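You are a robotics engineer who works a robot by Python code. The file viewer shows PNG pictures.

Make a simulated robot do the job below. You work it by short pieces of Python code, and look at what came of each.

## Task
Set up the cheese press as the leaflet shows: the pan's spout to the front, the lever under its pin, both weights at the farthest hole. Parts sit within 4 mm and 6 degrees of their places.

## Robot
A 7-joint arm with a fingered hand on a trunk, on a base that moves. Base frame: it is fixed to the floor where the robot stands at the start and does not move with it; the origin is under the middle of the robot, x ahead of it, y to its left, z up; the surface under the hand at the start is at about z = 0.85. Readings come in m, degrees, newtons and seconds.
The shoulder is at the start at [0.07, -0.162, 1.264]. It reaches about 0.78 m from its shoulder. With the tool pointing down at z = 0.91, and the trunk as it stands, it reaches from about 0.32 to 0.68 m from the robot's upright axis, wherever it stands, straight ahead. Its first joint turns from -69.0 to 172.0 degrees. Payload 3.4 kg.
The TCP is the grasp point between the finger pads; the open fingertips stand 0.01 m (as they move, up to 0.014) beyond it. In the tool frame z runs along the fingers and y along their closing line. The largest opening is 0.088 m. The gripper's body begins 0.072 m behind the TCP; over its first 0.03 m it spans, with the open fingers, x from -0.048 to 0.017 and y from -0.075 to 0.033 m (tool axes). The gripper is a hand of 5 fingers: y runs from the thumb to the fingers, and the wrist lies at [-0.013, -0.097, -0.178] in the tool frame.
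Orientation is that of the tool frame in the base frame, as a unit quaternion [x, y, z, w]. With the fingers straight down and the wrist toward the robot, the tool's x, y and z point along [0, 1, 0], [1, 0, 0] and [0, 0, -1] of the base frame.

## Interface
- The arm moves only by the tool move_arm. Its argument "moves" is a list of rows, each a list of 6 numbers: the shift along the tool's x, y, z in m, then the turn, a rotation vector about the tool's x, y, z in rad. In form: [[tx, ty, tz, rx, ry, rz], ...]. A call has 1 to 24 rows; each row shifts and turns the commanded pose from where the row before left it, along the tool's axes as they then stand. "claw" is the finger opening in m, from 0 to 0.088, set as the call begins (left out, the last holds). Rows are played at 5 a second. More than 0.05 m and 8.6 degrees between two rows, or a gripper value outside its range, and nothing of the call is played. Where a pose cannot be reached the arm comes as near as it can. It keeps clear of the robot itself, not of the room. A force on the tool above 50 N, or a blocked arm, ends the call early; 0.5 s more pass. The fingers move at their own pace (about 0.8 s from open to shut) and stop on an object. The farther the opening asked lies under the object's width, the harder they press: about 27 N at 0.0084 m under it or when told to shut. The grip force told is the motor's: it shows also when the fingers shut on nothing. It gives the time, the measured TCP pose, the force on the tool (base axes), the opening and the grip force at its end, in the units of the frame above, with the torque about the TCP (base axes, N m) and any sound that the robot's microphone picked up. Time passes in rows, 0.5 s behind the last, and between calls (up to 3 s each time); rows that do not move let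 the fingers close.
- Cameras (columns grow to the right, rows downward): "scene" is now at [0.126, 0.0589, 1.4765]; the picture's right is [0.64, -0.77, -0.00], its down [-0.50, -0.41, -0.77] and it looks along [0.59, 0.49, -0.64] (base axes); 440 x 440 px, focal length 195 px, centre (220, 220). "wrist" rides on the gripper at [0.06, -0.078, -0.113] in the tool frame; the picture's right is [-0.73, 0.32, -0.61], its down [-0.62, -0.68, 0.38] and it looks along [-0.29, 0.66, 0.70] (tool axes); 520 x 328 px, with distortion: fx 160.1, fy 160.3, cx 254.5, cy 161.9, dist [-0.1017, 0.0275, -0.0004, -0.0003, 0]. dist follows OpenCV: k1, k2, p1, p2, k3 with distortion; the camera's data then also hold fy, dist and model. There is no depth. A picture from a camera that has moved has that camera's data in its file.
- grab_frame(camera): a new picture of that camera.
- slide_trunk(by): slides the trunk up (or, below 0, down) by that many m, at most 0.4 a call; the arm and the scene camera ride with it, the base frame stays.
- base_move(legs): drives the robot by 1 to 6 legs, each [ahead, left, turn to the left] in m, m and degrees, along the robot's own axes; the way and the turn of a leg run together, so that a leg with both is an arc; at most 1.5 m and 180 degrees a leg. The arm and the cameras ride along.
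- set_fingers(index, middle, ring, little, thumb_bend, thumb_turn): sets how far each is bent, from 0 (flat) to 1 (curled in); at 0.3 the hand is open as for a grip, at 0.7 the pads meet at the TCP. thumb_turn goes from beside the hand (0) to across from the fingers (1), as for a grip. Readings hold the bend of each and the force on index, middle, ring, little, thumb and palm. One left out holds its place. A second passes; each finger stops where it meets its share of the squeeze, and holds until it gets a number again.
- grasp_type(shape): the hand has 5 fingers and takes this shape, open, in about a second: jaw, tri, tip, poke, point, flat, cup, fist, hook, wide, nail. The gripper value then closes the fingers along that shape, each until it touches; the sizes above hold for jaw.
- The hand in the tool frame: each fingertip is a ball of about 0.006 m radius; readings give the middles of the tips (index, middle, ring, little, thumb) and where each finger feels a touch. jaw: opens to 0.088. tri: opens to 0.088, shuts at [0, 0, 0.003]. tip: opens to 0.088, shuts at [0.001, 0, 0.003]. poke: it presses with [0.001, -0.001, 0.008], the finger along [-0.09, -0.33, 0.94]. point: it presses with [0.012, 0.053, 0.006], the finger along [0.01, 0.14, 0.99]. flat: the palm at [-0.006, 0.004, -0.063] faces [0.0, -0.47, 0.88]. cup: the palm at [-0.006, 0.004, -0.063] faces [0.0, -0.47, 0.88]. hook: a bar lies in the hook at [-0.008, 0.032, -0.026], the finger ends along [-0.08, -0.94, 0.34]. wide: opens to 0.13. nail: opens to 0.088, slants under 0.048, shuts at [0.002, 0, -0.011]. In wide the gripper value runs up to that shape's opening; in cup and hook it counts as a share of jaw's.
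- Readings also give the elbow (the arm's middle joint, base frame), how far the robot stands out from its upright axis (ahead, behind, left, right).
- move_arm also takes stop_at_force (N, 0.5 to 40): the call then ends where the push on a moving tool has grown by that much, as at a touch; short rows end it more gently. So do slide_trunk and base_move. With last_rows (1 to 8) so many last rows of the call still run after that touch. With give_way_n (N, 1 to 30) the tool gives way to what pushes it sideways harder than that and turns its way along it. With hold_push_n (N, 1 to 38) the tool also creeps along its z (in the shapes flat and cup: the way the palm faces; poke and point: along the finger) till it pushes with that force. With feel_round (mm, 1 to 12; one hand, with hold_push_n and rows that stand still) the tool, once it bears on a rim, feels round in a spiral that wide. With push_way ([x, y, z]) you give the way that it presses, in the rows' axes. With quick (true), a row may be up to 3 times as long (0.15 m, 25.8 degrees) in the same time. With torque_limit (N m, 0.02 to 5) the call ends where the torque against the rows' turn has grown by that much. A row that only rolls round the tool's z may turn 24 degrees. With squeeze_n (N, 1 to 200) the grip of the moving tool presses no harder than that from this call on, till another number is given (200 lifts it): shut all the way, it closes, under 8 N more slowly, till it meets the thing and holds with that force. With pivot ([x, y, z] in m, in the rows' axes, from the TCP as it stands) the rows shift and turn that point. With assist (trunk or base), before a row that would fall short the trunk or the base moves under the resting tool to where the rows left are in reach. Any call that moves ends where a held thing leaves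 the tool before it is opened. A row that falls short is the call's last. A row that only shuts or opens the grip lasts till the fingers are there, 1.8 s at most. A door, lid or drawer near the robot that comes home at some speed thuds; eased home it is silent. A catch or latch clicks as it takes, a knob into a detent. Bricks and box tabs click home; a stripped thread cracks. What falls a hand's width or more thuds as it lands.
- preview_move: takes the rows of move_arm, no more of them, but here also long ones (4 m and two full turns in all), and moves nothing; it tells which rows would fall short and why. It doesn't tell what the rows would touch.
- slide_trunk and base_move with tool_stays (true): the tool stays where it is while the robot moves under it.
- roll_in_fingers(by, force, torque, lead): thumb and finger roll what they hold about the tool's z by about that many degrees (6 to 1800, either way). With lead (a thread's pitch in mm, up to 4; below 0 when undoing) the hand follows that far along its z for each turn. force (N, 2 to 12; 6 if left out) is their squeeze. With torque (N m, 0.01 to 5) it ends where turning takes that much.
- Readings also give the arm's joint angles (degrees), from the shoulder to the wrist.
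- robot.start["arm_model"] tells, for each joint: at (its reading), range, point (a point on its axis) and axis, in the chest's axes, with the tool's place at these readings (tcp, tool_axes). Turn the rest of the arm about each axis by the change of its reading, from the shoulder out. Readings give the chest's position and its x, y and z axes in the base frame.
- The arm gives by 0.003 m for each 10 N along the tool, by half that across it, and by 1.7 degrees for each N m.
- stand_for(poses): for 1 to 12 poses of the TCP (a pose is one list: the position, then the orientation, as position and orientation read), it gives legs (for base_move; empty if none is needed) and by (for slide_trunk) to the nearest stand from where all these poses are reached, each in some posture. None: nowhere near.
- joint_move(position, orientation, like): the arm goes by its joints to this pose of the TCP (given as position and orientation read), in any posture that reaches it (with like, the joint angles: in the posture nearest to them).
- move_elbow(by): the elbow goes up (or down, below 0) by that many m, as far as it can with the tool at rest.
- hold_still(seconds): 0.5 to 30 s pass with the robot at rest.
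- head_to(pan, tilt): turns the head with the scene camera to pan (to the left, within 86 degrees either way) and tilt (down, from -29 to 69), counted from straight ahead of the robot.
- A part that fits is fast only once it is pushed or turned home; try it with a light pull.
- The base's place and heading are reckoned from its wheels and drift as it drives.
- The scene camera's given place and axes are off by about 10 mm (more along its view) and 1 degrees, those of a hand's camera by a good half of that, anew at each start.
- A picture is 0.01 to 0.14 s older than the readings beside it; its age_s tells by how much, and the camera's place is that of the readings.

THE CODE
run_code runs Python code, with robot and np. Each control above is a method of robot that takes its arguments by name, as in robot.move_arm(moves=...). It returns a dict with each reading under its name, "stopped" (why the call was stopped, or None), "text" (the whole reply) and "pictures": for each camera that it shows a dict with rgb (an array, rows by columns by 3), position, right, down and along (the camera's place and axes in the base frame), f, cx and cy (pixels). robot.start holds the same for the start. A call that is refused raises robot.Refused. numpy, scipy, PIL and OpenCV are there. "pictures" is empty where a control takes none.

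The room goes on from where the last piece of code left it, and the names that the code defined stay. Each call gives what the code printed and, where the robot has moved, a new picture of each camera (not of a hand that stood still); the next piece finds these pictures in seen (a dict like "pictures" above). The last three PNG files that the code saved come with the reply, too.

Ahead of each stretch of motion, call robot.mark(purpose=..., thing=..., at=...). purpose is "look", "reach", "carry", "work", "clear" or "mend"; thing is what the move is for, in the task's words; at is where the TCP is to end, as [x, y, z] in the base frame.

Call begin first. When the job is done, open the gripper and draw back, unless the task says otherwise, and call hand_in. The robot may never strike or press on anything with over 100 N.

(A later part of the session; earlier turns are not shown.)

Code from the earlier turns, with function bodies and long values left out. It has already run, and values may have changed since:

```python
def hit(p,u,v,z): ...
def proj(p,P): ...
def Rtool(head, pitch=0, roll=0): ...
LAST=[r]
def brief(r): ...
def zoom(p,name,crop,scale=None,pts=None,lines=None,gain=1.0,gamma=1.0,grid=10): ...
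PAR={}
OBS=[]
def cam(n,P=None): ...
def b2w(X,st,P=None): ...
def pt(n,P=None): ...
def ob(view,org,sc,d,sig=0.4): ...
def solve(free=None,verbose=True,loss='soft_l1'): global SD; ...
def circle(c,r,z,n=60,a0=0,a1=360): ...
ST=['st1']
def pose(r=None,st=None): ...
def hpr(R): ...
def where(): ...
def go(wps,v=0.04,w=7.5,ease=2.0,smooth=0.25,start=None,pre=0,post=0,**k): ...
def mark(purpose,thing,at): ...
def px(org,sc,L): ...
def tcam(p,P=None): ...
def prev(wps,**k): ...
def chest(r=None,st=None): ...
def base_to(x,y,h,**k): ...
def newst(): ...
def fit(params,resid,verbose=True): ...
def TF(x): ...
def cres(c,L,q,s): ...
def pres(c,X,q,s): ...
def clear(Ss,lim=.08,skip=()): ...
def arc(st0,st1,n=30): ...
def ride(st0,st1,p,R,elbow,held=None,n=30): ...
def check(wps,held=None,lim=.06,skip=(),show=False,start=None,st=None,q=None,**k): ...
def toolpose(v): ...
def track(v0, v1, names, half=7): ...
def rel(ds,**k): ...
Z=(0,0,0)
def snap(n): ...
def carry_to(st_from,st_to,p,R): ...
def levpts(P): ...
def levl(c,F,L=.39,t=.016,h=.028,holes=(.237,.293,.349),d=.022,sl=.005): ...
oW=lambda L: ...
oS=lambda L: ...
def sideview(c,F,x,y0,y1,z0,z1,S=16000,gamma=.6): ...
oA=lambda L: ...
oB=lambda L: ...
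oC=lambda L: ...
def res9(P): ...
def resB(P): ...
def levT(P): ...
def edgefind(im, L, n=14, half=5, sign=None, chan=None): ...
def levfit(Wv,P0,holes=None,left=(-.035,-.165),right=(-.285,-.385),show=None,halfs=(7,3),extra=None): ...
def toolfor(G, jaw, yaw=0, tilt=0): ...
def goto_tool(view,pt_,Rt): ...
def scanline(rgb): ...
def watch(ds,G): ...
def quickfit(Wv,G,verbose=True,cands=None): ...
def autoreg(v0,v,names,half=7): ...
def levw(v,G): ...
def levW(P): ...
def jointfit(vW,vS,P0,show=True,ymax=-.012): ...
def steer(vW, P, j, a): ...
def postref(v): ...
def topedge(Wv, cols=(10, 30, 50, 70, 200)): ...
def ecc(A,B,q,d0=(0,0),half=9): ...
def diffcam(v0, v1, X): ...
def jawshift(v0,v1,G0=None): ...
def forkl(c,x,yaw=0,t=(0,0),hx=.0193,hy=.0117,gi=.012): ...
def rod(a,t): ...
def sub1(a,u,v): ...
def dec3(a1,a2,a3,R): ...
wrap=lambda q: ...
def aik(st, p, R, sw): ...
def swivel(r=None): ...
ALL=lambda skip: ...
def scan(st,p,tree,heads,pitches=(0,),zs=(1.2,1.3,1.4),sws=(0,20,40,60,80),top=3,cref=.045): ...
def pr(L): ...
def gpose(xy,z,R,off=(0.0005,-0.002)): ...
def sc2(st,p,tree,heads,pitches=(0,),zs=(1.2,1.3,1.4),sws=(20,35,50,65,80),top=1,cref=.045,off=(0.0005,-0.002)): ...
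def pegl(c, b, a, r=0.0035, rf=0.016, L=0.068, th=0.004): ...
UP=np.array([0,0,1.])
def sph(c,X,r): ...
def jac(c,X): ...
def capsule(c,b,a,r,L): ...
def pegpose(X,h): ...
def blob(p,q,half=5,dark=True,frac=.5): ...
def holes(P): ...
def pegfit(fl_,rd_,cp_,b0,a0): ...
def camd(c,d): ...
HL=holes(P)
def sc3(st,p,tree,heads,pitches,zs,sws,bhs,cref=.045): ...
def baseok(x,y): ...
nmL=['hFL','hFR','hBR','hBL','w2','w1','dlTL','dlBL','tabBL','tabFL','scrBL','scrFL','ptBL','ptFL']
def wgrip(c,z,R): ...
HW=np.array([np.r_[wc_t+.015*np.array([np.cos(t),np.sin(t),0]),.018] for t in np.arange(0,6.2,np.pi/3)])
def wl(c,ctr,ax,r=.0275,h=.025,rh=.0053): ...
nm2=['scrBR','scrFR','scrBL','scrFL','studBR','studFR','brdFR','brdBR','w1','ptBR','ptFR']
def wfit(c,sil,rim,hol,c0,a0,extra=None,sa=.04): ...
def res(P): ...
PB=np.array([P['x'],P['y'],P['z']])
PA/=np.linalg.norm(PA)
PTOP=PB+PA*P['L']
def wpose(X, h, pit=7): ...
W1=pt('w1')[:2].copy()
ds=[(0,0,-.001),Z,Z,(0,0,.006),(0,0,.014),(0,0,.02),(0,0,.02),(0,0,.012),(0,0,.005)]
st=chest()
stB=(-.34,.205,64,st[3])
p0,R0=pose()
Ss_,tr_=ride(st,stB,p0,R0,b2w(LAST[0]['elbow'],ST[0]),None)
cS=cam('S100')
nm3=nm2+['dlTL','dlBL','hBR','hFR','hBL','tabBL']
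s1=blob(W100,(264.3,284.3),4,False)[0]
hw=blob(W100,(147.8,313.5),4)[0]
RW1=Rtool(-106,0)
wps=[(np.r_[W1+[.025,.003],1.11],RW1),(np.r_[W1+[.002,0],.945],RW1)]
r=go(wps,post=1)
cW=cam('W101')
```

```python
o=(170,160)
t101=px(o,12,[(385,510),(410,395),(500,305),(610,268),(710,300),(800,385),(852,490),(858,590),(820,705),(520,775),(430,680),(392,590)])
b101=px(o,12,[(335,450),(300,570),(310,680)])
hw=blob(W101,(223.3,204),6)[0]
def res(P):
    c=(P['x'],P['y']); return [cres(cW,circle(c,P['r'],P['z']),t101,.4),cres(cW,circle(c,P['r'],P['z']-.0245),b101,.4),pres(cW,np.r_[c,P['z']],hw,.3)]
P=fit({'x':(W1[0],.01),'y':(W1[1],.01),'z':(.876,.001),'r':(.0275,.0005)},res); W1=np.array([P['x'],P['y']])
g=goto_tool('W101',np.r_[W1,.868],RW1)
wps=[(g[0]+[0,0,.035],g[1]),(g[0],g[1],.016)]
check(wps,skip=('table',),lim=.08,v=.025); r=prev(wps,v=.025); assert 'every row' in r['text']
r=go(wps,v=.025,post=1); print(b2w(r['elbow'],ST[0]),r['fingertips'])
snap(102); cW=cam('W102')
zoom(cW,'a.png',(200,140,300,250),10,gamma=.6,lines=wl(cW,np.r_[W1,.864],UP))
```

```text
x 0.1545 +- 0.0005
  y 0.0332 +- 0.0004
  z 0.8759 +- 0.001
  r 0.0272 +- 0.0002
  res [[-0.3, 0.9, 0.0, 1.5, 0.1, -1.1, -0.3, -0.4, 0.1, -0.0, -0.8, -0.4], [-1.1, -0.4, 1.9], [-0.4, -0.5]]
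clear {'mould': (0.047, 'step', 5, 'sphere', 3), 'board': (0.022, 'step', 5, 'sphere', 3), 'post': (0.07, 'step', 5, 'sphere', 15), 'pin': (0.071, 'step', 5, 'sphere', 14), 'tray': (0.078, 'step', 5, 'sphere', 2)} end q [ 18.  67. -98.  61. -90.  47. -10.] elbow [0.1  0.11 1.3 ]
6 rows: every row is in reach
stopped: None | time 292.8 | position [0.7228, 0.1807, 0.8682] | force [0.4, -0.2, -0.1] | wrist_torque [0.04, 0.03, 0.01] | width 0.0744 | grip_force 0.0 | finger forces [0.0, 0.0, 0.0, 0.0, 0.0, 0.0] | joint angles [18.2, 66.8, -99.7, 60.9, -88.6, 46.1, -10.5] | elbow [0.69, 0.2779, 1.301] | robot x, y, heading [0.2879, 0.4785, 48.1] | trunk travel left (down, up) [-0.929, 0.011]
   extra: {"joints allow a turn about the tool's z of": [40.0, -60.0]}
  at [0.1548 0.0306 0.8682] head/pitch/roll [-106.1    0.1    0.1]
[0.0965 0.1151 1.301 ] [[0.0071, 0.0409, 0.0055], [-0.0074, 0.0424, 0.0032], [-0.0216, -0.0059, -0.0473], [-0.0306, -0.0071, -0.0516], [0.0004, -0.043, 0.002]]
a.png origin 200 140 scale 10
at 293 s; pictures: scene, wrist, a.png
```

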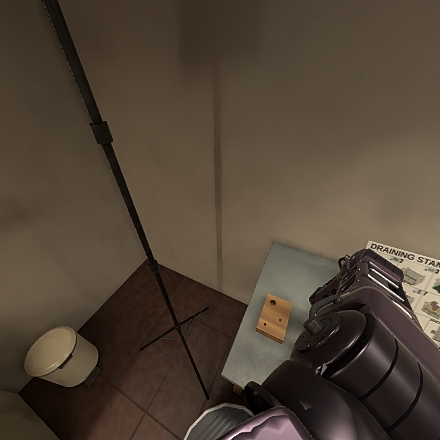

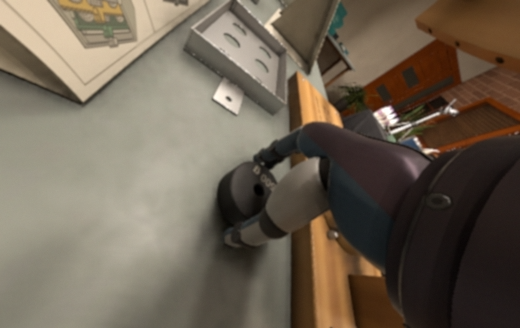

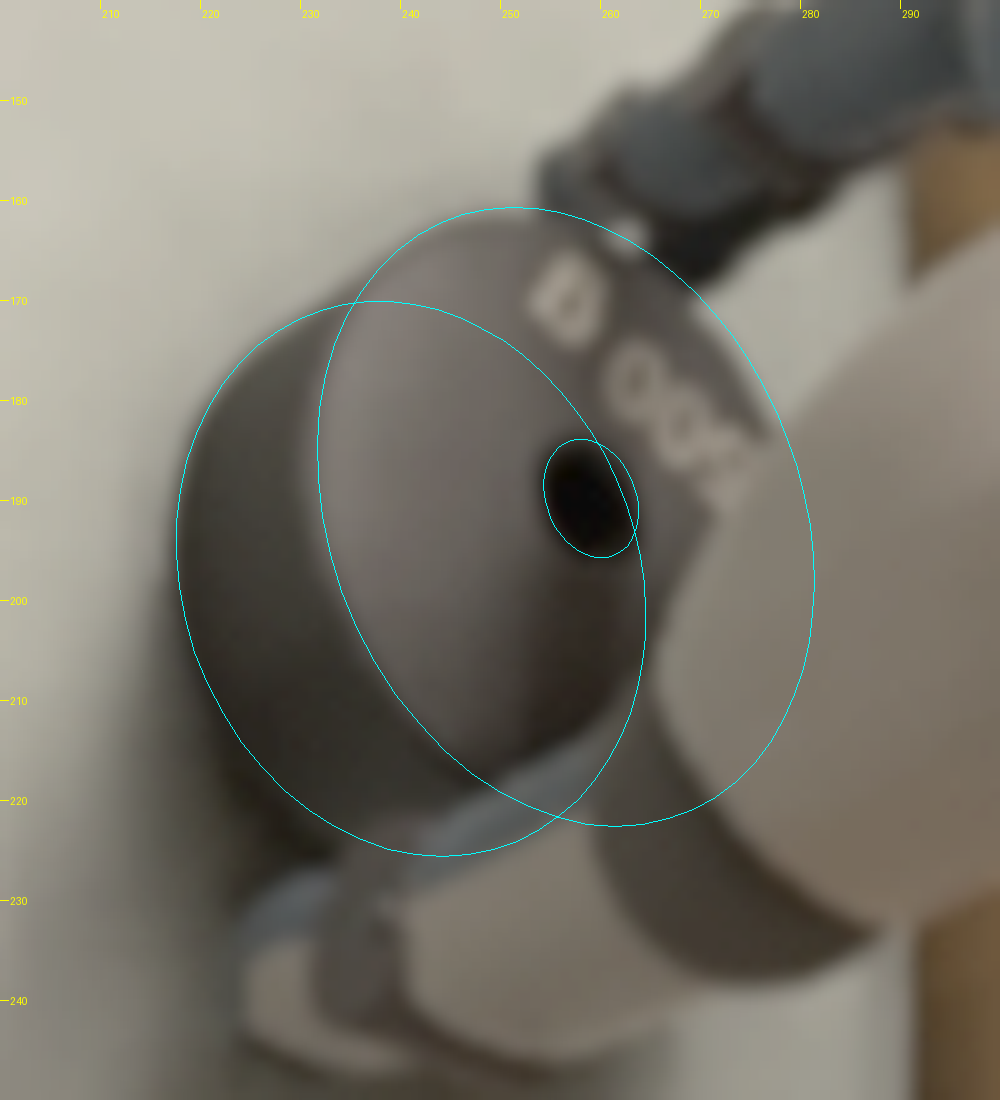

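```python
r=robot.move_arm(moves=[[0.]*6]*2,claw=0.032,squeeze_n=22); brief(r); where(); print(r['fingertips'])
snap(103); t103=tcam(W103); p0,R0=pose(); st=chest(); p3,R3=toolpose('W103')
wc_t=R3.T@(np.r_[W1,.864]-p3); wa_t=R3.T@UP; print(wc_t,wa_t)
zoom(t103,'a.png',(200,140,300,250),10,gamma=.6,lines=wl(t103,wc_t,wa_t))
for stP_,h in [((-.34,.2,33),-137),((-.34,.2,33),-110),((-.39,.24,35),-120),((-.43,.27,34),-135),((-.43,.27,34),-110),((-.43,.27,34),-80)]:
    stP=(*stP_,st[3]); Rp_=Rtool(h,0)
    tg=carry_to(stP,st,np.array([PTOP[0]+.05,PTOP[1]+.035,1.213]),Rp_); print(stP_,h,tg[0],hpr(tg[1]))
    q=check([(p0+[.005,0,.2],R0),tg],held=HW,lim=.05,skip=('table','board','mould'))
    q=check([(np.r_[PTOP[:2],1.195],Rp_)],start=(np.array([PTOP[0]+.05,PTOP[1]+.035,1.213]),Rp_),st=stP,q=q,lim=0)
    q=check([(np.r_[PTOP[:2],1.143],Rp_)],start=(np.r_[PTOP[:2],1.195],Rp_),st=stP,q=q,lim=-1)
```

```text
stopped: None | time 294.3 | position [0.7227, 0.1812, 0.8684] | force [-0.2, 1.8, 0.2] | wrist_torque [0.02, -0.02, 0.04] | width 0.0433 | grip_force 21.7 | finger forces [9.8, 11.5, 0.0, 0.1, 21.7, 0.1] | joint angles [18.3, 66.8, -99.7, 61.0, -88.7, 46.1, -10.3] | elbow [0.69, 0.2779, 1.301] | robot x, y, heading [0.2879, 0.4785, 48.1] | trunk travel left (down, up) [-0.929, 0.011]
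   extra: {'mean force': [-0.03, 0.57, 0.14], 'touch': [[0.0071, 0.026, 0.0034], [-0.0057, 0.0272, 0.0027], None, None, [0.0005, -0.0283, 0.0037]], "joints allow a turn about the tool's z of": [40.0, -60.0]}
  at [0.1546 0.0311 0.8684] head/pitch/roll [-106.     0.1    0.1]
[[0.0064, 0.0286, 0.0027], [-0.0065, 0.0307, 0.0026], [-0.0206, -0.0065, -0.0518], [-0.0302, -0.0068, -0.0561], [0.0008, -0.0311, 0.0033]]
[-0.002  -0.0026  0.0052] [ 0.0008  0.0032 -1.    ]
a.png origin 200 140 scale 10
(-0.34, 0.2, 33) -137 [0.1958 0.0686 1.213 ] [-105.9   -0.     0. ]
clear {} end q [  7. 124. -62. 108. -77.  70. -18.] elbow [0.07 0.07 1.59]
clear {} end q [  6. 126. -75. 112. -79.  56. -20.] elbow [-0.06 -0.12  1.6 ]
clear {} end q [  3. 118. -75. 108. -84.  53. -14.] elbow [-0.04 -0.13  1.56]
(-0.34, 0.2, 33) -110 [0.1958 0.0686 1.213 ] [-78.9  -0.    0. ]
clear {} end q [ 15. 126. -68. 120. -98.  65. -26.] elbow [0.06 0.05 1.6 ]
clear {} end q [  15.  129.  -82.  123. -107.   53.  -23.] elbow [-0.09 -0.13  1.61]
clear {} end q [  14.  120.  -84.  119. -114.   52.  -15.] elbow [-0.06 -0.15  1.57]
(-0.39, 0.24, 35) -120 [0.254  0.0393 1.213 ] [-90.9  -0.    0. ]
clear {} end q [ 11. 121. -66.  98. -86.  67. -36.] elbow [0.08 0.06 1.58]
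clear {} end q [ 11. 123. -79. 102. -87.  54. -36.] elbow [-0.1  -0.09  1.59]
clear {} end q [  9. 115. -80.  98. -91.  51. -30.] elbow [-0.08 -0.1   1.55]
(-0.43, 0.27, 34) -135 [0.3064 0.0437 1.213 ] [-104.9   -0.     0. ]
clear {} end q [ -7. 113. -51.  73. -71.  75. -42.] elbow [0.11 0.09 1.54]
clear {} end q [ -7. 116. -66.  79. -64.  61. -46.] elbow [-0.1  -0.05  1.55]
clear {} end q [-12. 109. -62.  75. -67.  58. -42.] elbow [-0.09 -0.06  1.51]
(-0.43, 0.27, 34) -110 [0.3064 0.0437 1.213 ] [-79.9  -0.    0. ]
clear {} end q [ 12. 116. -63.  88. -90.  67. -49.] elbow [0.09 0.06 1.55]
clear {} end q [ 12. 119. -77.  92. -90.  53. -48.] elbow [-0.14 -0.07  1.57]
clear {} end q [  9. 112. -77.  88. -94.  50. -43.] elbow [-0.12 -0.07  1.53]
(-0.43, 0.27, 34) -80 [0.3064 0.0437 1.213 ] [-49.9  -0.    0. ]
clear {} end q [  20.  122.  -74.  100. -108.   48.  -61.] elbow [0.06 0.04 1.58]
clear {} end q [  23.  124.  -88.  102. -114.   38.  -56.] elbow [-0.18 -0.08  1.58]
clear {} end q [  24.  116.  -92.   98. -122.   38.  -47.] elbow [-0.16 -0.09  1.54]
at 294 s; pictures: scene, wrist, a.png
```

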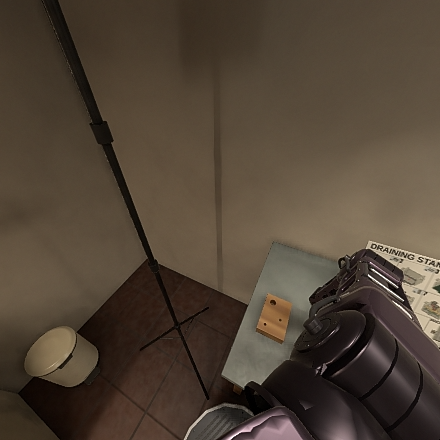

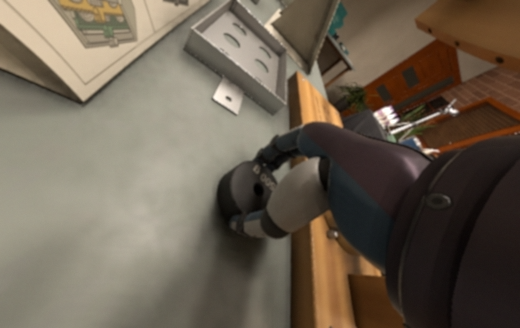

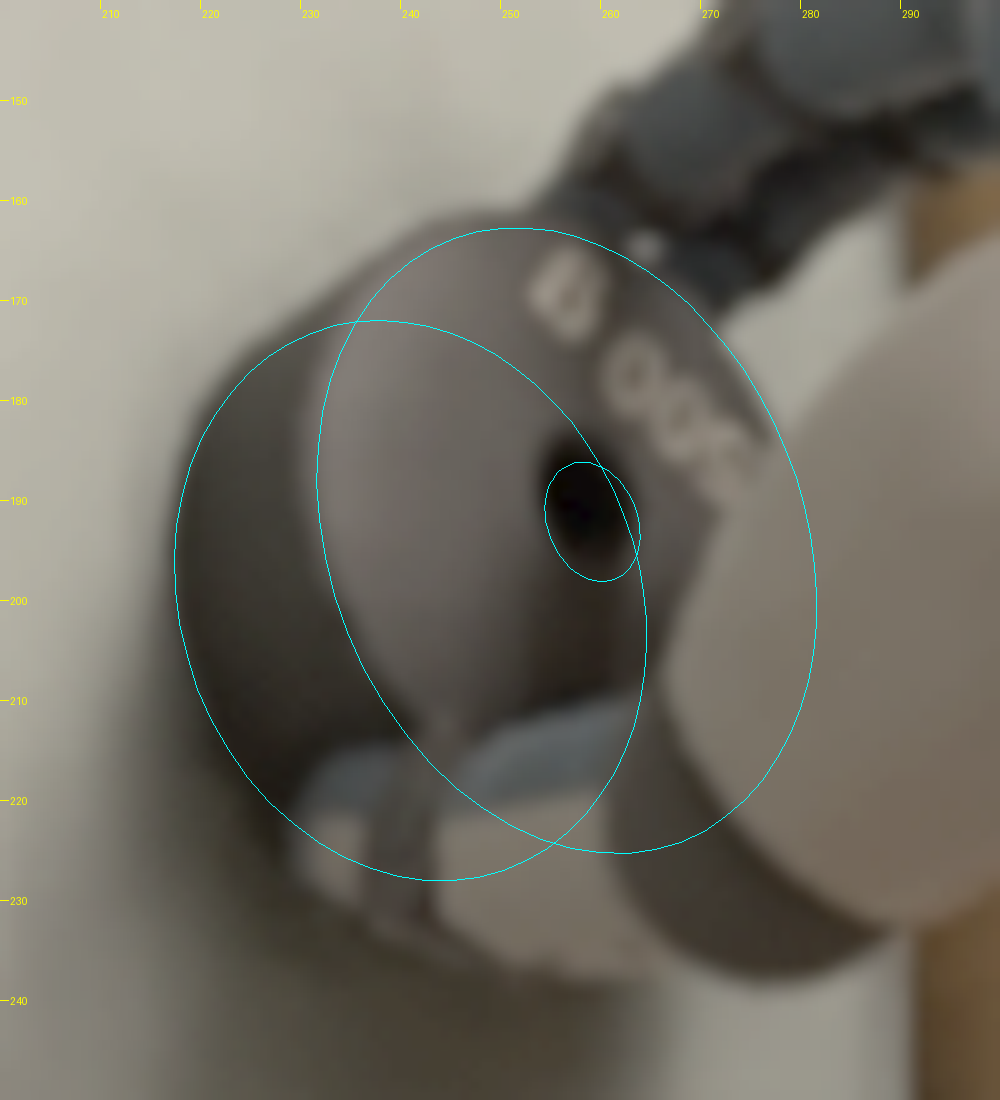

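```python
for h in (-137,-120):
  for off in [(.05,.035),(0,.06),(.02,.06),(-.02,.055),(-.04,.04)]:
    Rp_=Rtool(h,0); p_=np.array([PTOP[0]+off[0],PTOP[1]+off[1],1.21])
    print(h,off,proj(t103,(np.array([PTOP,PB+[0,0,.0245],HL[1],HL[0],pt('scrBR'),pt('scrFR')])-p_)@Rp_).round().tolist())
  p_=np.r_[PTOP[:2],1.193]; print(h,'hover',proj(t103,(np.array([PTOP,PB+[0,0,.0245],HL[1],HL[0],pt('scrBR'),pt('scrFR')])-p_)@Rp_).round().tolist())
```

```text
-137 (0.05, 0.035) [[254.0, 167.0], [238.0, 177.0], [238.0, 215.0], [249.0, 251.0], [161.0, 199.0], [209.0, 190.0]]
-137 (0, 0.06) [[216.0, 151.0], [203.0, 164.0], [205.0, 208.0], [216.0, 248.0], [136.0, 193.0], [191.0, 184.0]]
-137 (0.02, 0.06) [[230.0, 150.0], [216.0, 163.0], [217.0, 204.0], [228.0, 242.0], [146.0, 192.0], [197.0, 183.0]]
-137 (-0.02, 0.055) [[201.0, 156.0], [190.0, 169.0], [192.0, 215.0], [203.0, 258.0], [126.0, 197.0], [184.0, 187.0]]
-137 (-0.04, 0.04) [[186.0, 170.0], [176.0, 182.0], [180.0, 231.0], [191.0, 278.0], [116.0, 206.0], [178.0, 194.0]]
-137 hover [[238.0, 197.0], [220.0, 205.0], [222.0, 251.0], [235.0, 296.0], [141.0, 218.0], [198.0, 204.0]]
-120 (0.05, 0.035) [[262.0, 177.0], [245.0, 186.0], [236.0, 225.0], [239.0, 266.0], [169.0, 197.0], [216.0, 201.0]]
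-120 (0, 0.06) [[229.0, 152.0], [215.0, 165.0], [206.0, 208.0], [205.0, 251.0], [149.0, 185.0], [201.0, 191.0]]
-120 (0.02, 0.06) [[243.0, 156.0], [227.0, 167.0], [219.0, 208.0], [219.0, 249.0], [158.0, 186.0], [207.0, 192.0]]
-120 (-0.02, 0.055) [[214.0, 152.0], [202.0, 165.0], [192.0, 211.0], [190.0, 257.0], [139.0, 186.0], [194.0, 192.0]]
-120 (-0.04, 0.04) [[197.0, 160.0], [185.0, 173.0], [175.0, 222.0], [171.0, 273.0], [128.0, 191.0], [186.0, 197.0]]
-120 hover [[238.0, 197.0], [220.0, 205.0], [210.0, 255.0], [210.0, 310.0], [145.0, 209.0], [202.0, 212.0]]
at 294 s; pictures: none, as the robot has not moved
```

```python
st=chest(); stP=(st[0],st[1],34,st[3]); Rp_=Rtool(-136,0)
tg=carry_to(stP,st,np.array([PTOP[0]+.003,PTOP[1]+.065,1.212]),Rp_); print(tg[0],hpr(tg[1]))
wps=[(p0+[0,0,.03],R0,.02),(p0+[.004,0,.22],R0),tg]
q=check(wps,held=HW,lim=.07,skip=('table',),v=.035); r=prev(wps,v=.035); assert 'every row' in r['text']
mark('carry','weight',np.r_[PTOP[:2],1.143])
r=go(wps,v=.035); print(r['fingertips'],swivel())
p0,R0=pose(); st=chest()
Ss_,tr_=ride(st,stP,p0,R0,b2w(LAST[0]['elbow'],ST[0]),HW); print(clear(Ss_,.12),tr_[-1])
```

```text
[0.1385 0.0623 1.212 ] [-105.9   -0.     0. ]
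clear {'board': (0.025, 'step', 0, 'sphere', 3), 'mould': (0.048, 'step', 0, 'sphere', 3)} end q [ 12. 128. -68. 123. -82.  67.  -9.] elbow [0.05 0.06 1.61]
13 rows: every row is in reach
stopped: None | time 298.2 | position [0.7159, 0.216, 1.2121] | force [0.5, -0.8, -5.5] | wrist_torque [-0.01, -0.01, 0.01] | width 0.0425 | grip_force 22.0 | finger forces [9.9, 11.4, 0.0, 0.0, 20.6, 0.0] | joint angles [14.9, 128.1, -69.9, 123.5, -82.9, 67.9, -8.5] | elbow [0.6303, 0.2273, 1.6064] | robot x, y, heading [0.2879, 0.4785, 48.1] | trunk travel left (down, up) [-0.929, 0.011]
   extra: {'touch': [[0.0071, 0.0258, 0.0037], [-0.0064, 0.0275, 0.0031], None, None, [0.0011, -0.0266, 0.0029]], "joints allow a turn about the tool's z of": [210.0, -100.0]}
  at [0.1385 0.0627 1.2121] head/pitch/roll [-105.8   -0.1   -0. ]
[[0.0066, 0.0289, 0.0037], [-0.0065, 0.0307, 0.0026], [-0.0217, -0.0045, -0.0541], [-0.0314, -0.005, -0.0597], [0.0008, -0.0311, 0.0033]] 59.28219275765237
{'post': (0.12, 'step', 2, 'sphere', 30), 'lever': (0.086, 'step', 25, 'sphere', 29), 'pusher': (0.114, 'step', 14, 'sphere', 30), 'peg2': (0.046, 'step', 29, 'sphere', 28), 'wt': (0.065, 'step', 29, 'sphere', 28)} [ 0.0041 -0.1567  1.2121]
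at 298 s; pictures: scene, wrist
```

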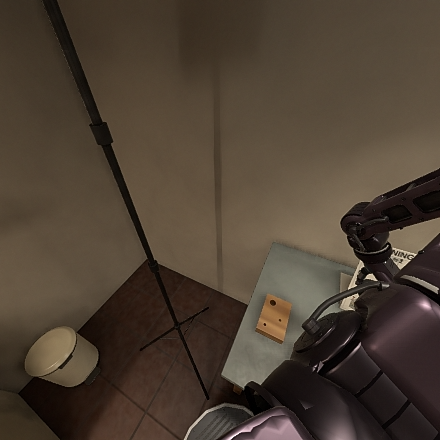

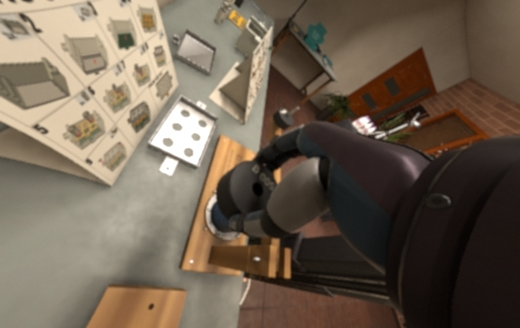

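```python
r=robot.base_move(legs=[[0,0,round(34-st[2],2)]]); brief(r); newst(); where(); print(chest())
snap(104); cW=cam('W104'); cS=cam('S104')
zoom(cW,'a.png',(110,120,300,290),6,pts=proj(cW,np.vstack([PTOP,PB+[0,0,.0245],HL[:2],[pt(n) for n in nm2]])),gamma=.7)
zoom(cS,'b.png',(0,0,440,440),2,pts=proj(cS,np.vstack([PTOP,[pt(n) for n in nmL]])),grid=50)
t104=tcam(W104); zoom(t104,'c.png',(210,152,290,228),14,gamma=.5)
```

```text
stopped: None | time 300.2 | position [0.5244, 0.0382, 1.2127] | force [-0.3, 0.1, -4.4] | wrist_torque [-0.01, 0.02, 0.01] | width 0.0417 | grip_force 21.9 | finger forces [10.5, 10.5, 0.0, 0.0, 21.1, 0.0] | joint angles [15.0, 128.1, -69.9, 123.5, -82.9, 67.9, -8.5] | elbow [0.4566, 0.0919, 1.6075] | robot x, y, heading [0.2898, 0.4836, 18.0] | trunk travel left (down, up) [-0.93, 0.01]
   extra: {'touch': [[0.007, 0.0271, 0.004], [-0.0073, 0.0261, 0.0044], None, None, [0.0013, -0.0278, 0.0035]]}
  at [ 0.0032 -0.1609  1.2127] head/pitch/roll [-136.2   -0.3   -0. ]
(np.float64(-0.34044326722041107), np.float64(0.19784056094327834), np.float64(33.95437507070438), np.float64(1.4437))
a.png origin 110 120 scale 6
b.png origin 0 0 scale 2
c.png origin 210 152 scale 14
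at 300 s; pictures: scene, wrist, a.png, b.png, c.png
```

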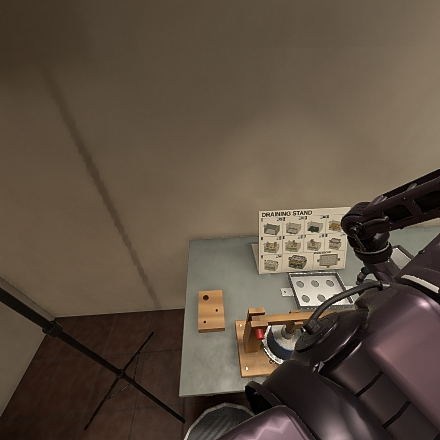

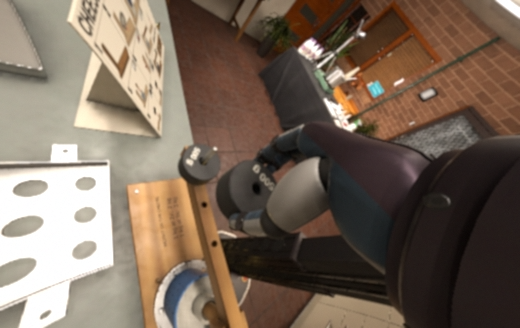

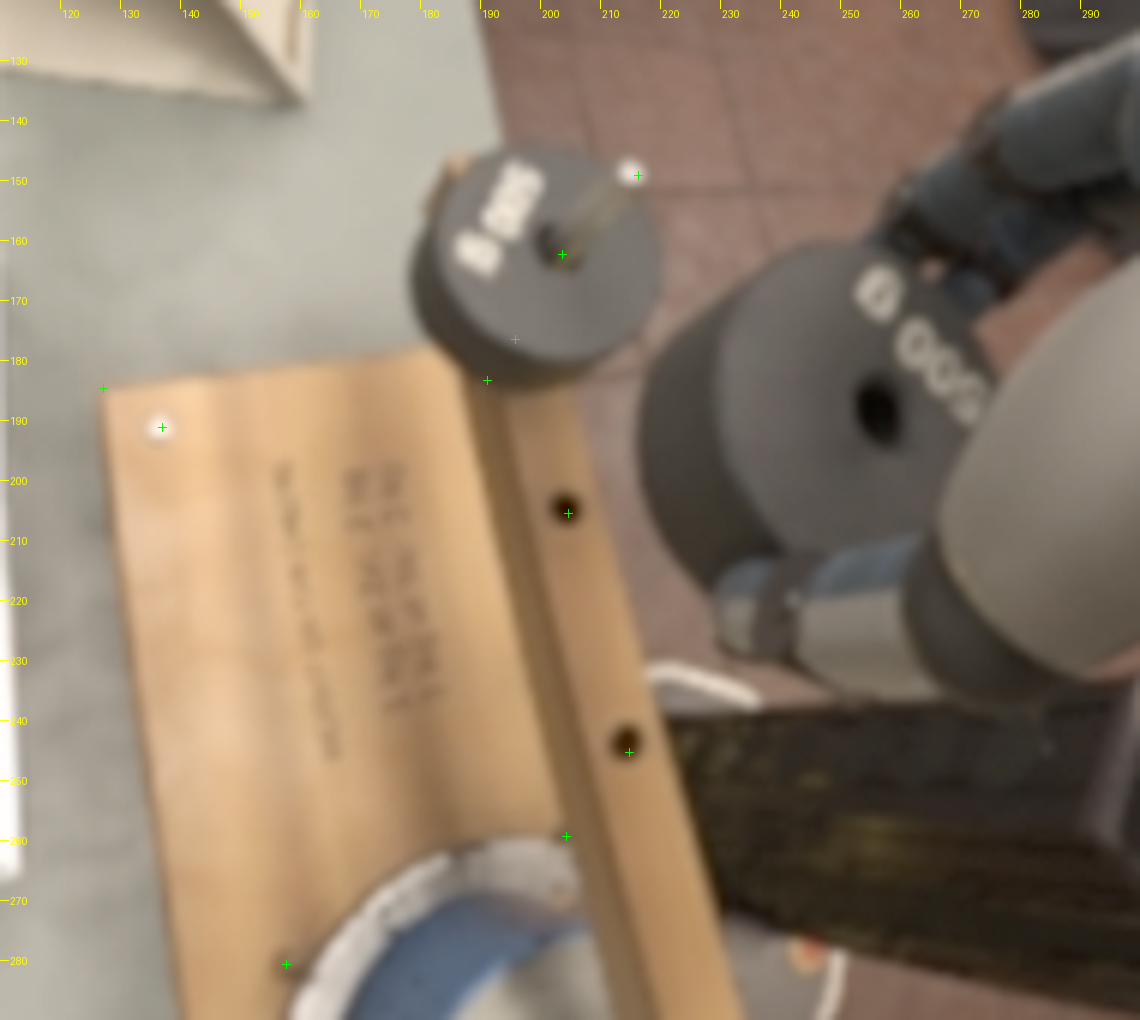

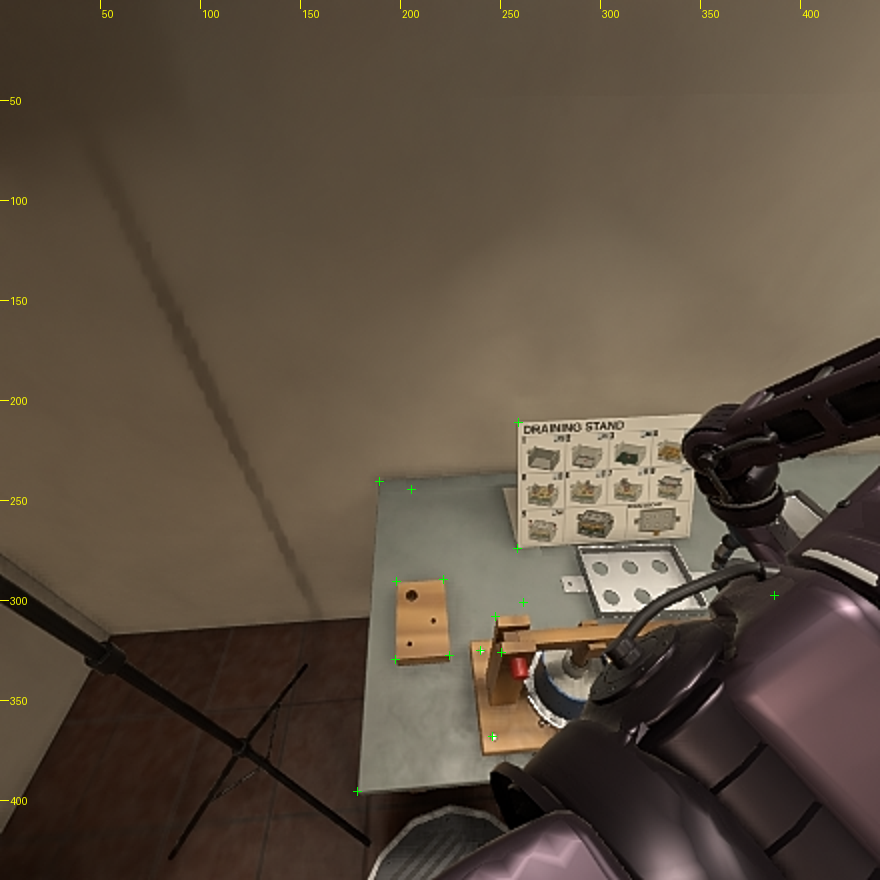

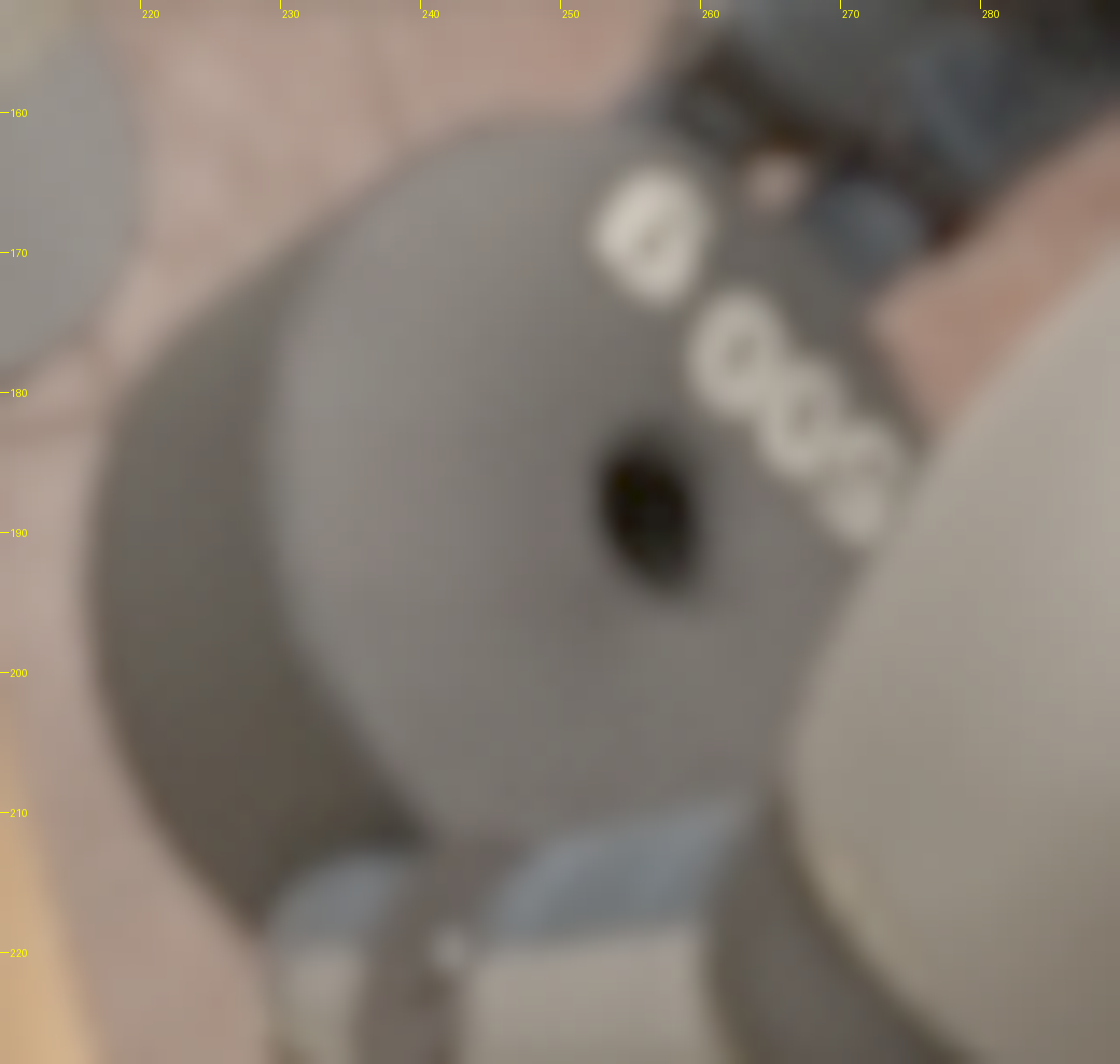

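```python
o=(210,152)
sil=px(o,14,[(500,115),(580,114),(420,145),(330,213),(230,285),(150,360),(105,440),(85,570),(100,710),(150,820),(230,920),(875,335),(920,405)])
rim=px(o,14,[(320,255),(280,350),(265,470),(278,590),(330,705),(410,805)])
hol=px(o,14,[(592,490),(608,440),(650,425),(695,470),(708,545),(680,600),(630,575)])
wc_t,wa_t=wfit(t104,sil,rim,hol,np.array([-.0003,-.0003,.0055]),np.array([0,0,-1.]),sa=.025); print(wc_t,wa_t)
s1=blob(W104,(136.8,191.2),4,False)[0]; ha=blob(W104,(214.5,243.7),5)[0]; hb=blob(W104,(204.3,204.7),5)[0]; tp4=blob(W104,(215.2,148.7),4,False)[0]; print(s1,ha,hb,tp4)
ob('W104',(0,0),1,{'scrBR':(*s1,.25),'lh1':(*ha,.25),'lh2':(*hb,.25)})
out=track('S96','S104',['scrBL']); ob('S104',(0,0),2,{'tabFL':(357,793,1.)})
s1=blob(W99,(154.2,207.2),4,False)[0]; s2=blob(W99,(190.7,248.8),4,False)[0]; hb9=blob(W99,(170.8,250.4),6)[0]
ob('W99',(0,0),1,{'scrBR':(*s1,.25),'scrFR':(*s2,.25),'lh2':(*hb9,.2)})
solve(free=[ST[0],'v_S104','v_W104','v_W99'],verbose=False)
for v_ in ['S104','W104','W99']:
    print(v_,[(o[1],np.round(proj(cam(v_),pt(o[1]))[0]-[o[2],o[3]],1).tolist()) for o in OBS if o[0]==v_],PAR['v_'+v_].round(4))
cW=cam('W104'); c99=cam('W99')
zoom(cW,'a.png',(172,138,228,192),19,pts=proj(cW,PTOP),lines=wl(cW,PB+PA*.0122,PA,h=.0244),gamma=.7)
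zoom(c99,'b.png',(182,183,242,240),18,pts=proj(c99,PTOP),lines=wl(c99,PB+PA*.0122,PA,h=.0244),gamma=.7)
zoom(t104,'c.png',(210,152,290,228),14,gamma=.5,lines=wl(t104,wc_t,wa_t,h=.0244))
```

```text
c [ 0.0004 -0.      0.007 ] +- [0.0002 0.0005 0.0007]
  a [0.0154 0.0135] +- [0.0105 0.0124]
  h 0.0247 +- 0.0004
  res [[-0.4, -0.4, 0.0, 0.6, 0.2, 0.2, -0.1, 0.6, -0.2, -0.0, -0.2, 0.9, -0.3], [-0.6, -0.1, 0.5, 1.2, 0.3, -1.0], [-0.8, 0.3, 1.2, -0.6, -1.5, 0.9, -0.7]]
[ 0.0004 -0.      0.007 ] [ 0.0154  0.0135 -0.9998]
[136.8725 191.1657] [214.3399 243.8963] [204.2264 204.8356] [215.2617 148.7979]
S104 [('scrBL', [0.0, -0.1]), ('tabFL', [0.7, 0.6])] [ 0.0001 -0.0001  0.      0.0004  0.0002 -0.0004]
W104 [('scrBR', [-0.1, -0.3]), ('lh1', [0.2, 0.3]), ('lh2', [-0.0, -0.1])] [ 0.0004 -0.0001 -0.0003  0.0005  0.      0.0006]
W99 [('scrBR', [0.3, 0.0]), ('scrFR', [0.4, -0.1]), ('lh2', [-0.3, -0.1])] [-0.0006 -0.0019  0.0003  0.0018  0.002   0.0003]
a.png origin 172 138 scale 19
b.png origin 182 183 scale 18
c.png origin 210 152 scale 14
at 300 s; pictures: a.png, b.png, c.png
```

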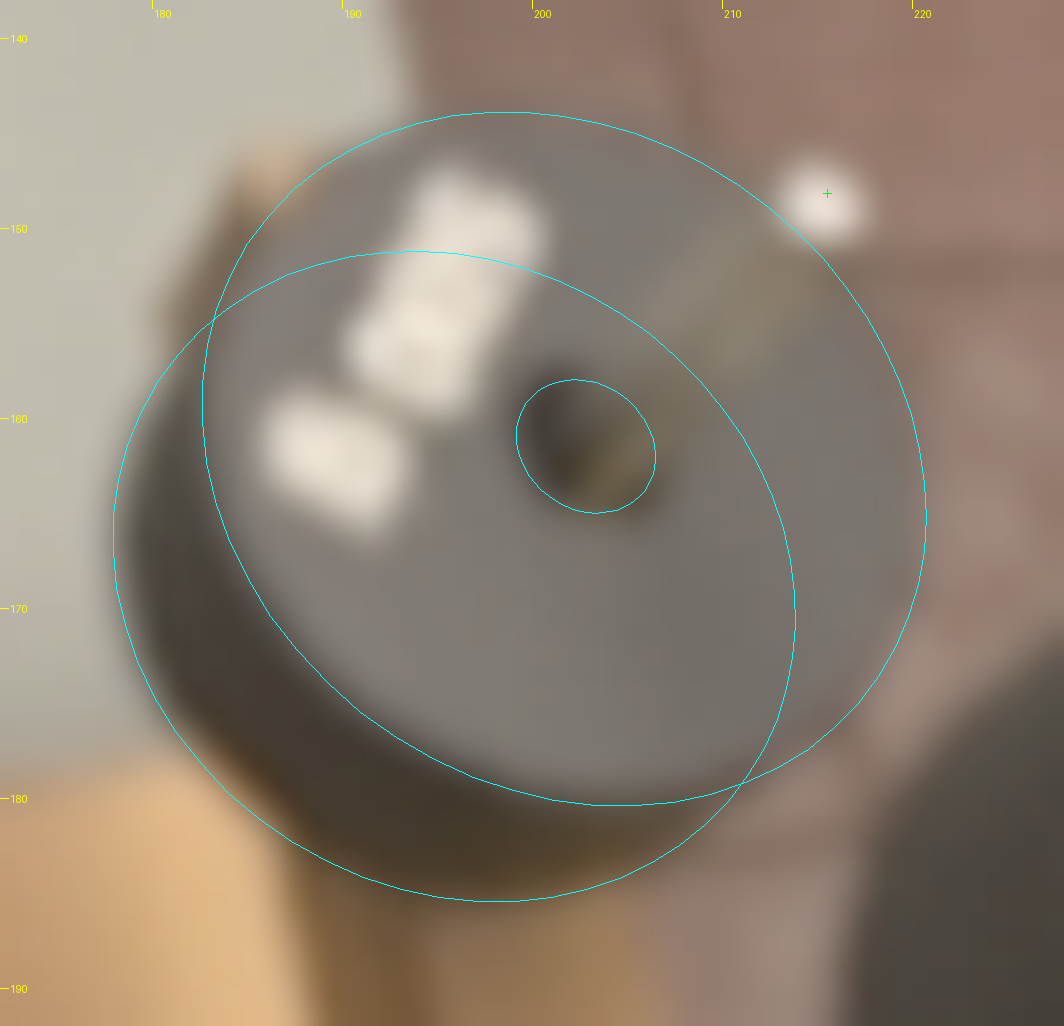

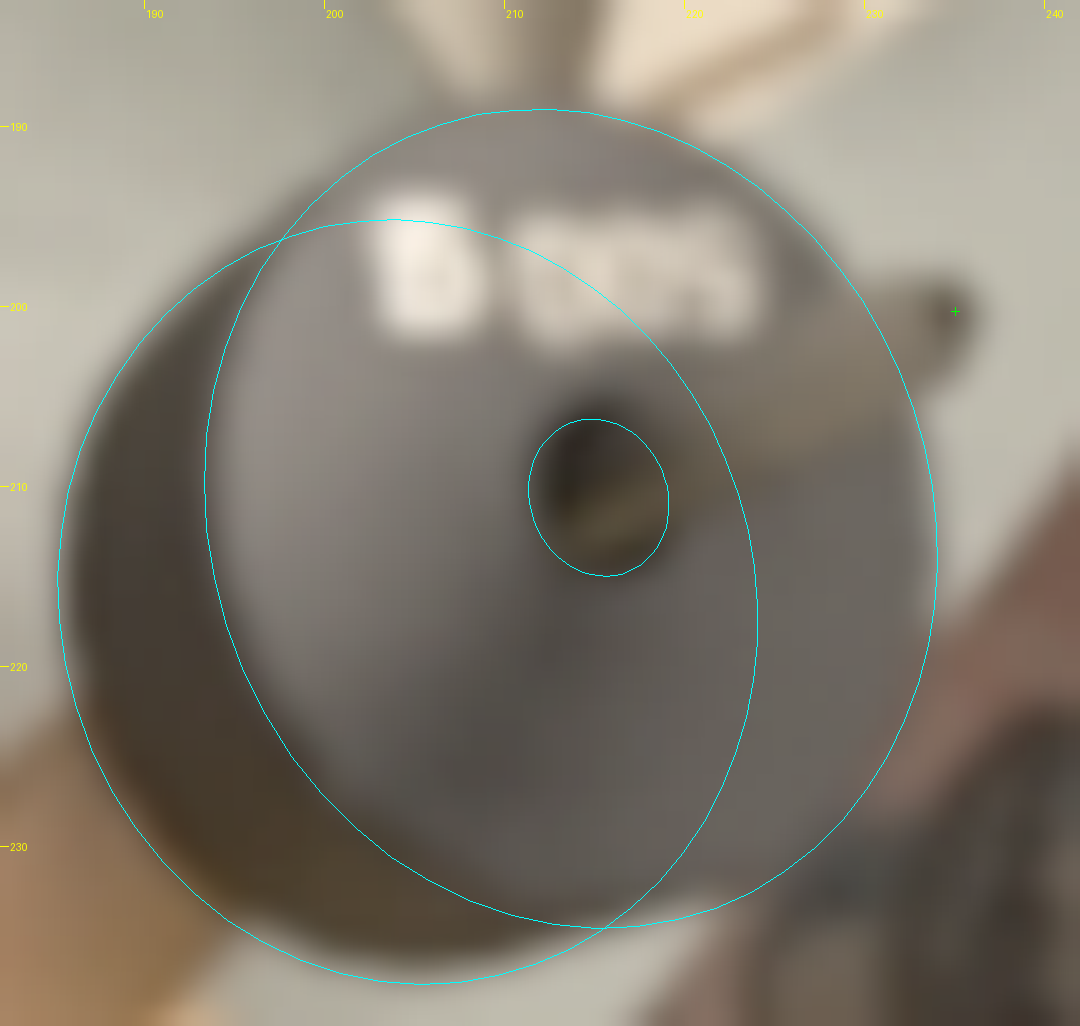

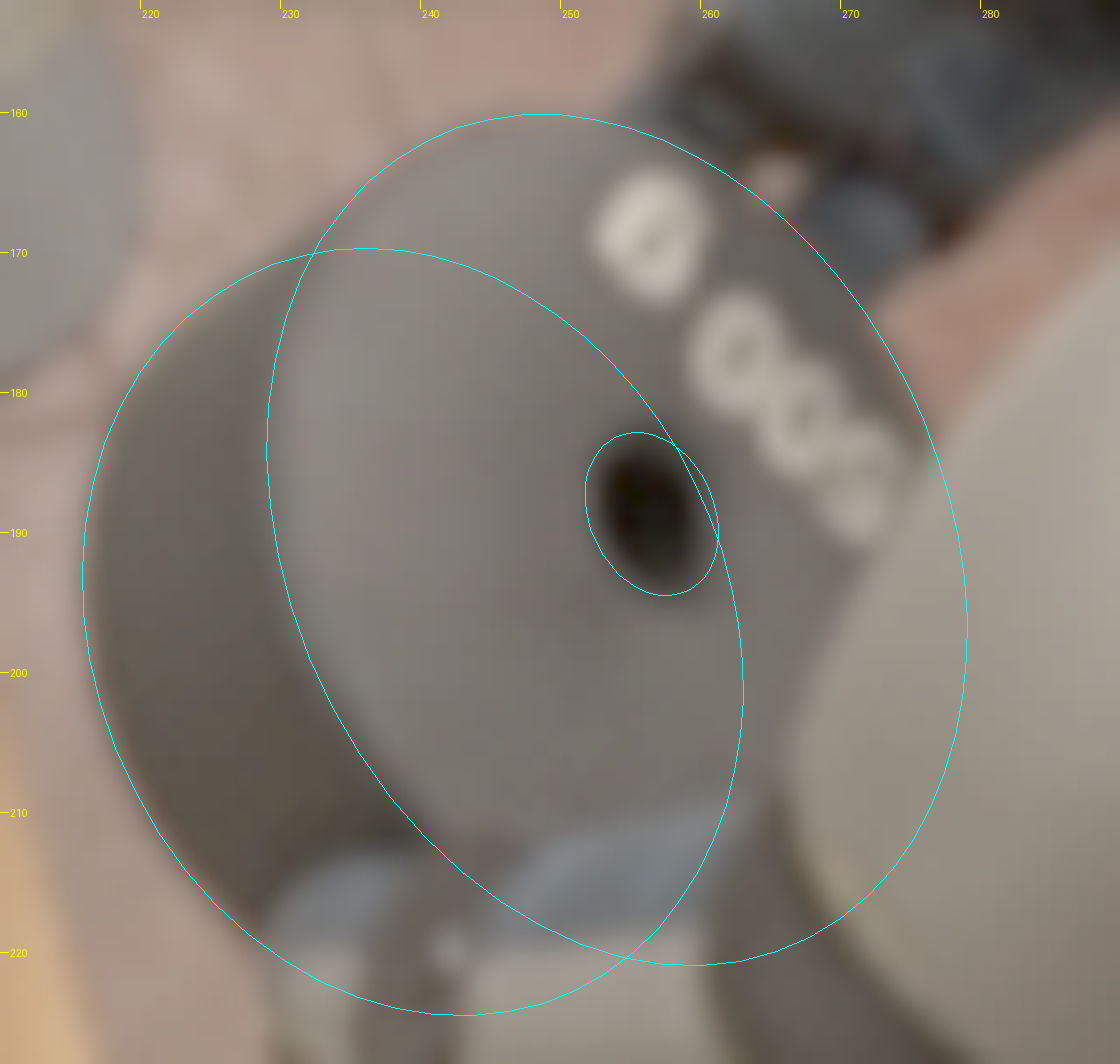

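```python
P=fit({'t':(PTOP,.0015)},lambda P:[pres(cW,P['t'],tp4,.25),pres(c99,P['t'],px((182,183),18,[(950,318)]),.5)]); PT2=P['t']; print(PT2-PTOP)
wa_t=(wa_t+np.array([0,0,-1.]))/2; wa_t/=np.linalg.norm(wa_t)
a=goto_tool('W104',*wpose(PT2+[0,.008,.024],-136,0)); b=goto_tool('W104',*wpose(PT2+PA*.008,-136,0)); c=goto_tool('W104',*wpose(PT2-PA*.043,-136,0))
print(hpr(b[1]),b[0],c[0]); check([a,b,c],lim=.05); r=prev([a,b,c]); assert 'every row' in r['text']
r=go([a,(*b,.012)],v=.022,post=2); print(r['fingertips'])
snap(105); cW=cam('W105')
zoom(cW,'a.png',(110,150,300,320),6,pts=proj(cW,np.vstack([PT2,HL[:2],[pt(n) for n in nm2]])),lines=wl(t104,wc_t,wa_t)+wl(cW,PB+PA*.0112,PA,r=.027,h=.0244),gamma=.7)
```

```text
t [ 0.0023 -0.224   1.1669] +- [0.0005 0.0005 0.0009]
  res [[0.3, -0.3], [-0.6, -0.1]]
[ 0.0001  0.0004 -0.0006]
[-136.     0.1    0.1] [ 0.0023 -0.2232  1.1944] [ 0.0022 -0.2229  1.1434]
clear {'peg2': (0.018, 'step', 4, 'sphere', 0), 'wt': (0.031, 'step', 4, 'sphere', 2)} end q [  8. 117. -79. 109. -87.  55. -14.] elbow [-0.04 -0.14  1.56]
5 rows: every row is in reach
stopped: None | time 302.6 | position [0.5049, -0.0247, 1.1966] | force [-1.1, 0.2, -5.0] | wrist_torque [0.02, 0.01, -0.03] | width 0.0409 | grip_force 22.2 | finger forces [10.7, 12.0, 0.1, 0.0, 22.0, 0.0] | joint angles [16.3, 126.0, -80.1, 112.7, -84.4, 61.6, -19.2] | elbow [0.451, 0.0854, 1.5979] | robot x, y, heading [0.2898, 0.4836, 18.0] | trunk travel left (down, up) [-0.93, 0.01]
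   extra: {'mean force': [-0.19, 0.07, -4.79], 'touch': [[0.0083, 0.0277, 0.0028], [-0.0061, 0.0267, 0.0037], None, None, [0.0015, -0.0271, 0.0032]], "joints allow a turn about the tool's z of": [230.0, -230.0]}
  at [ 0.0013 -0.2251  1.1966] head/pitch/roll [-135.8    0.1   -0.1]
[[0.0078, 0.0302, 0.0029], [-0.0069, 0.0302, 0.0036], [-0.0216, -0.004, -0.0555], [-0.0302, -0.0052, -0.0598], [0.0, -0.0302, 0.0019]]
a.png origin 110 150 scale 6
at 303 s; pictures: scene, wrist, a.png
```

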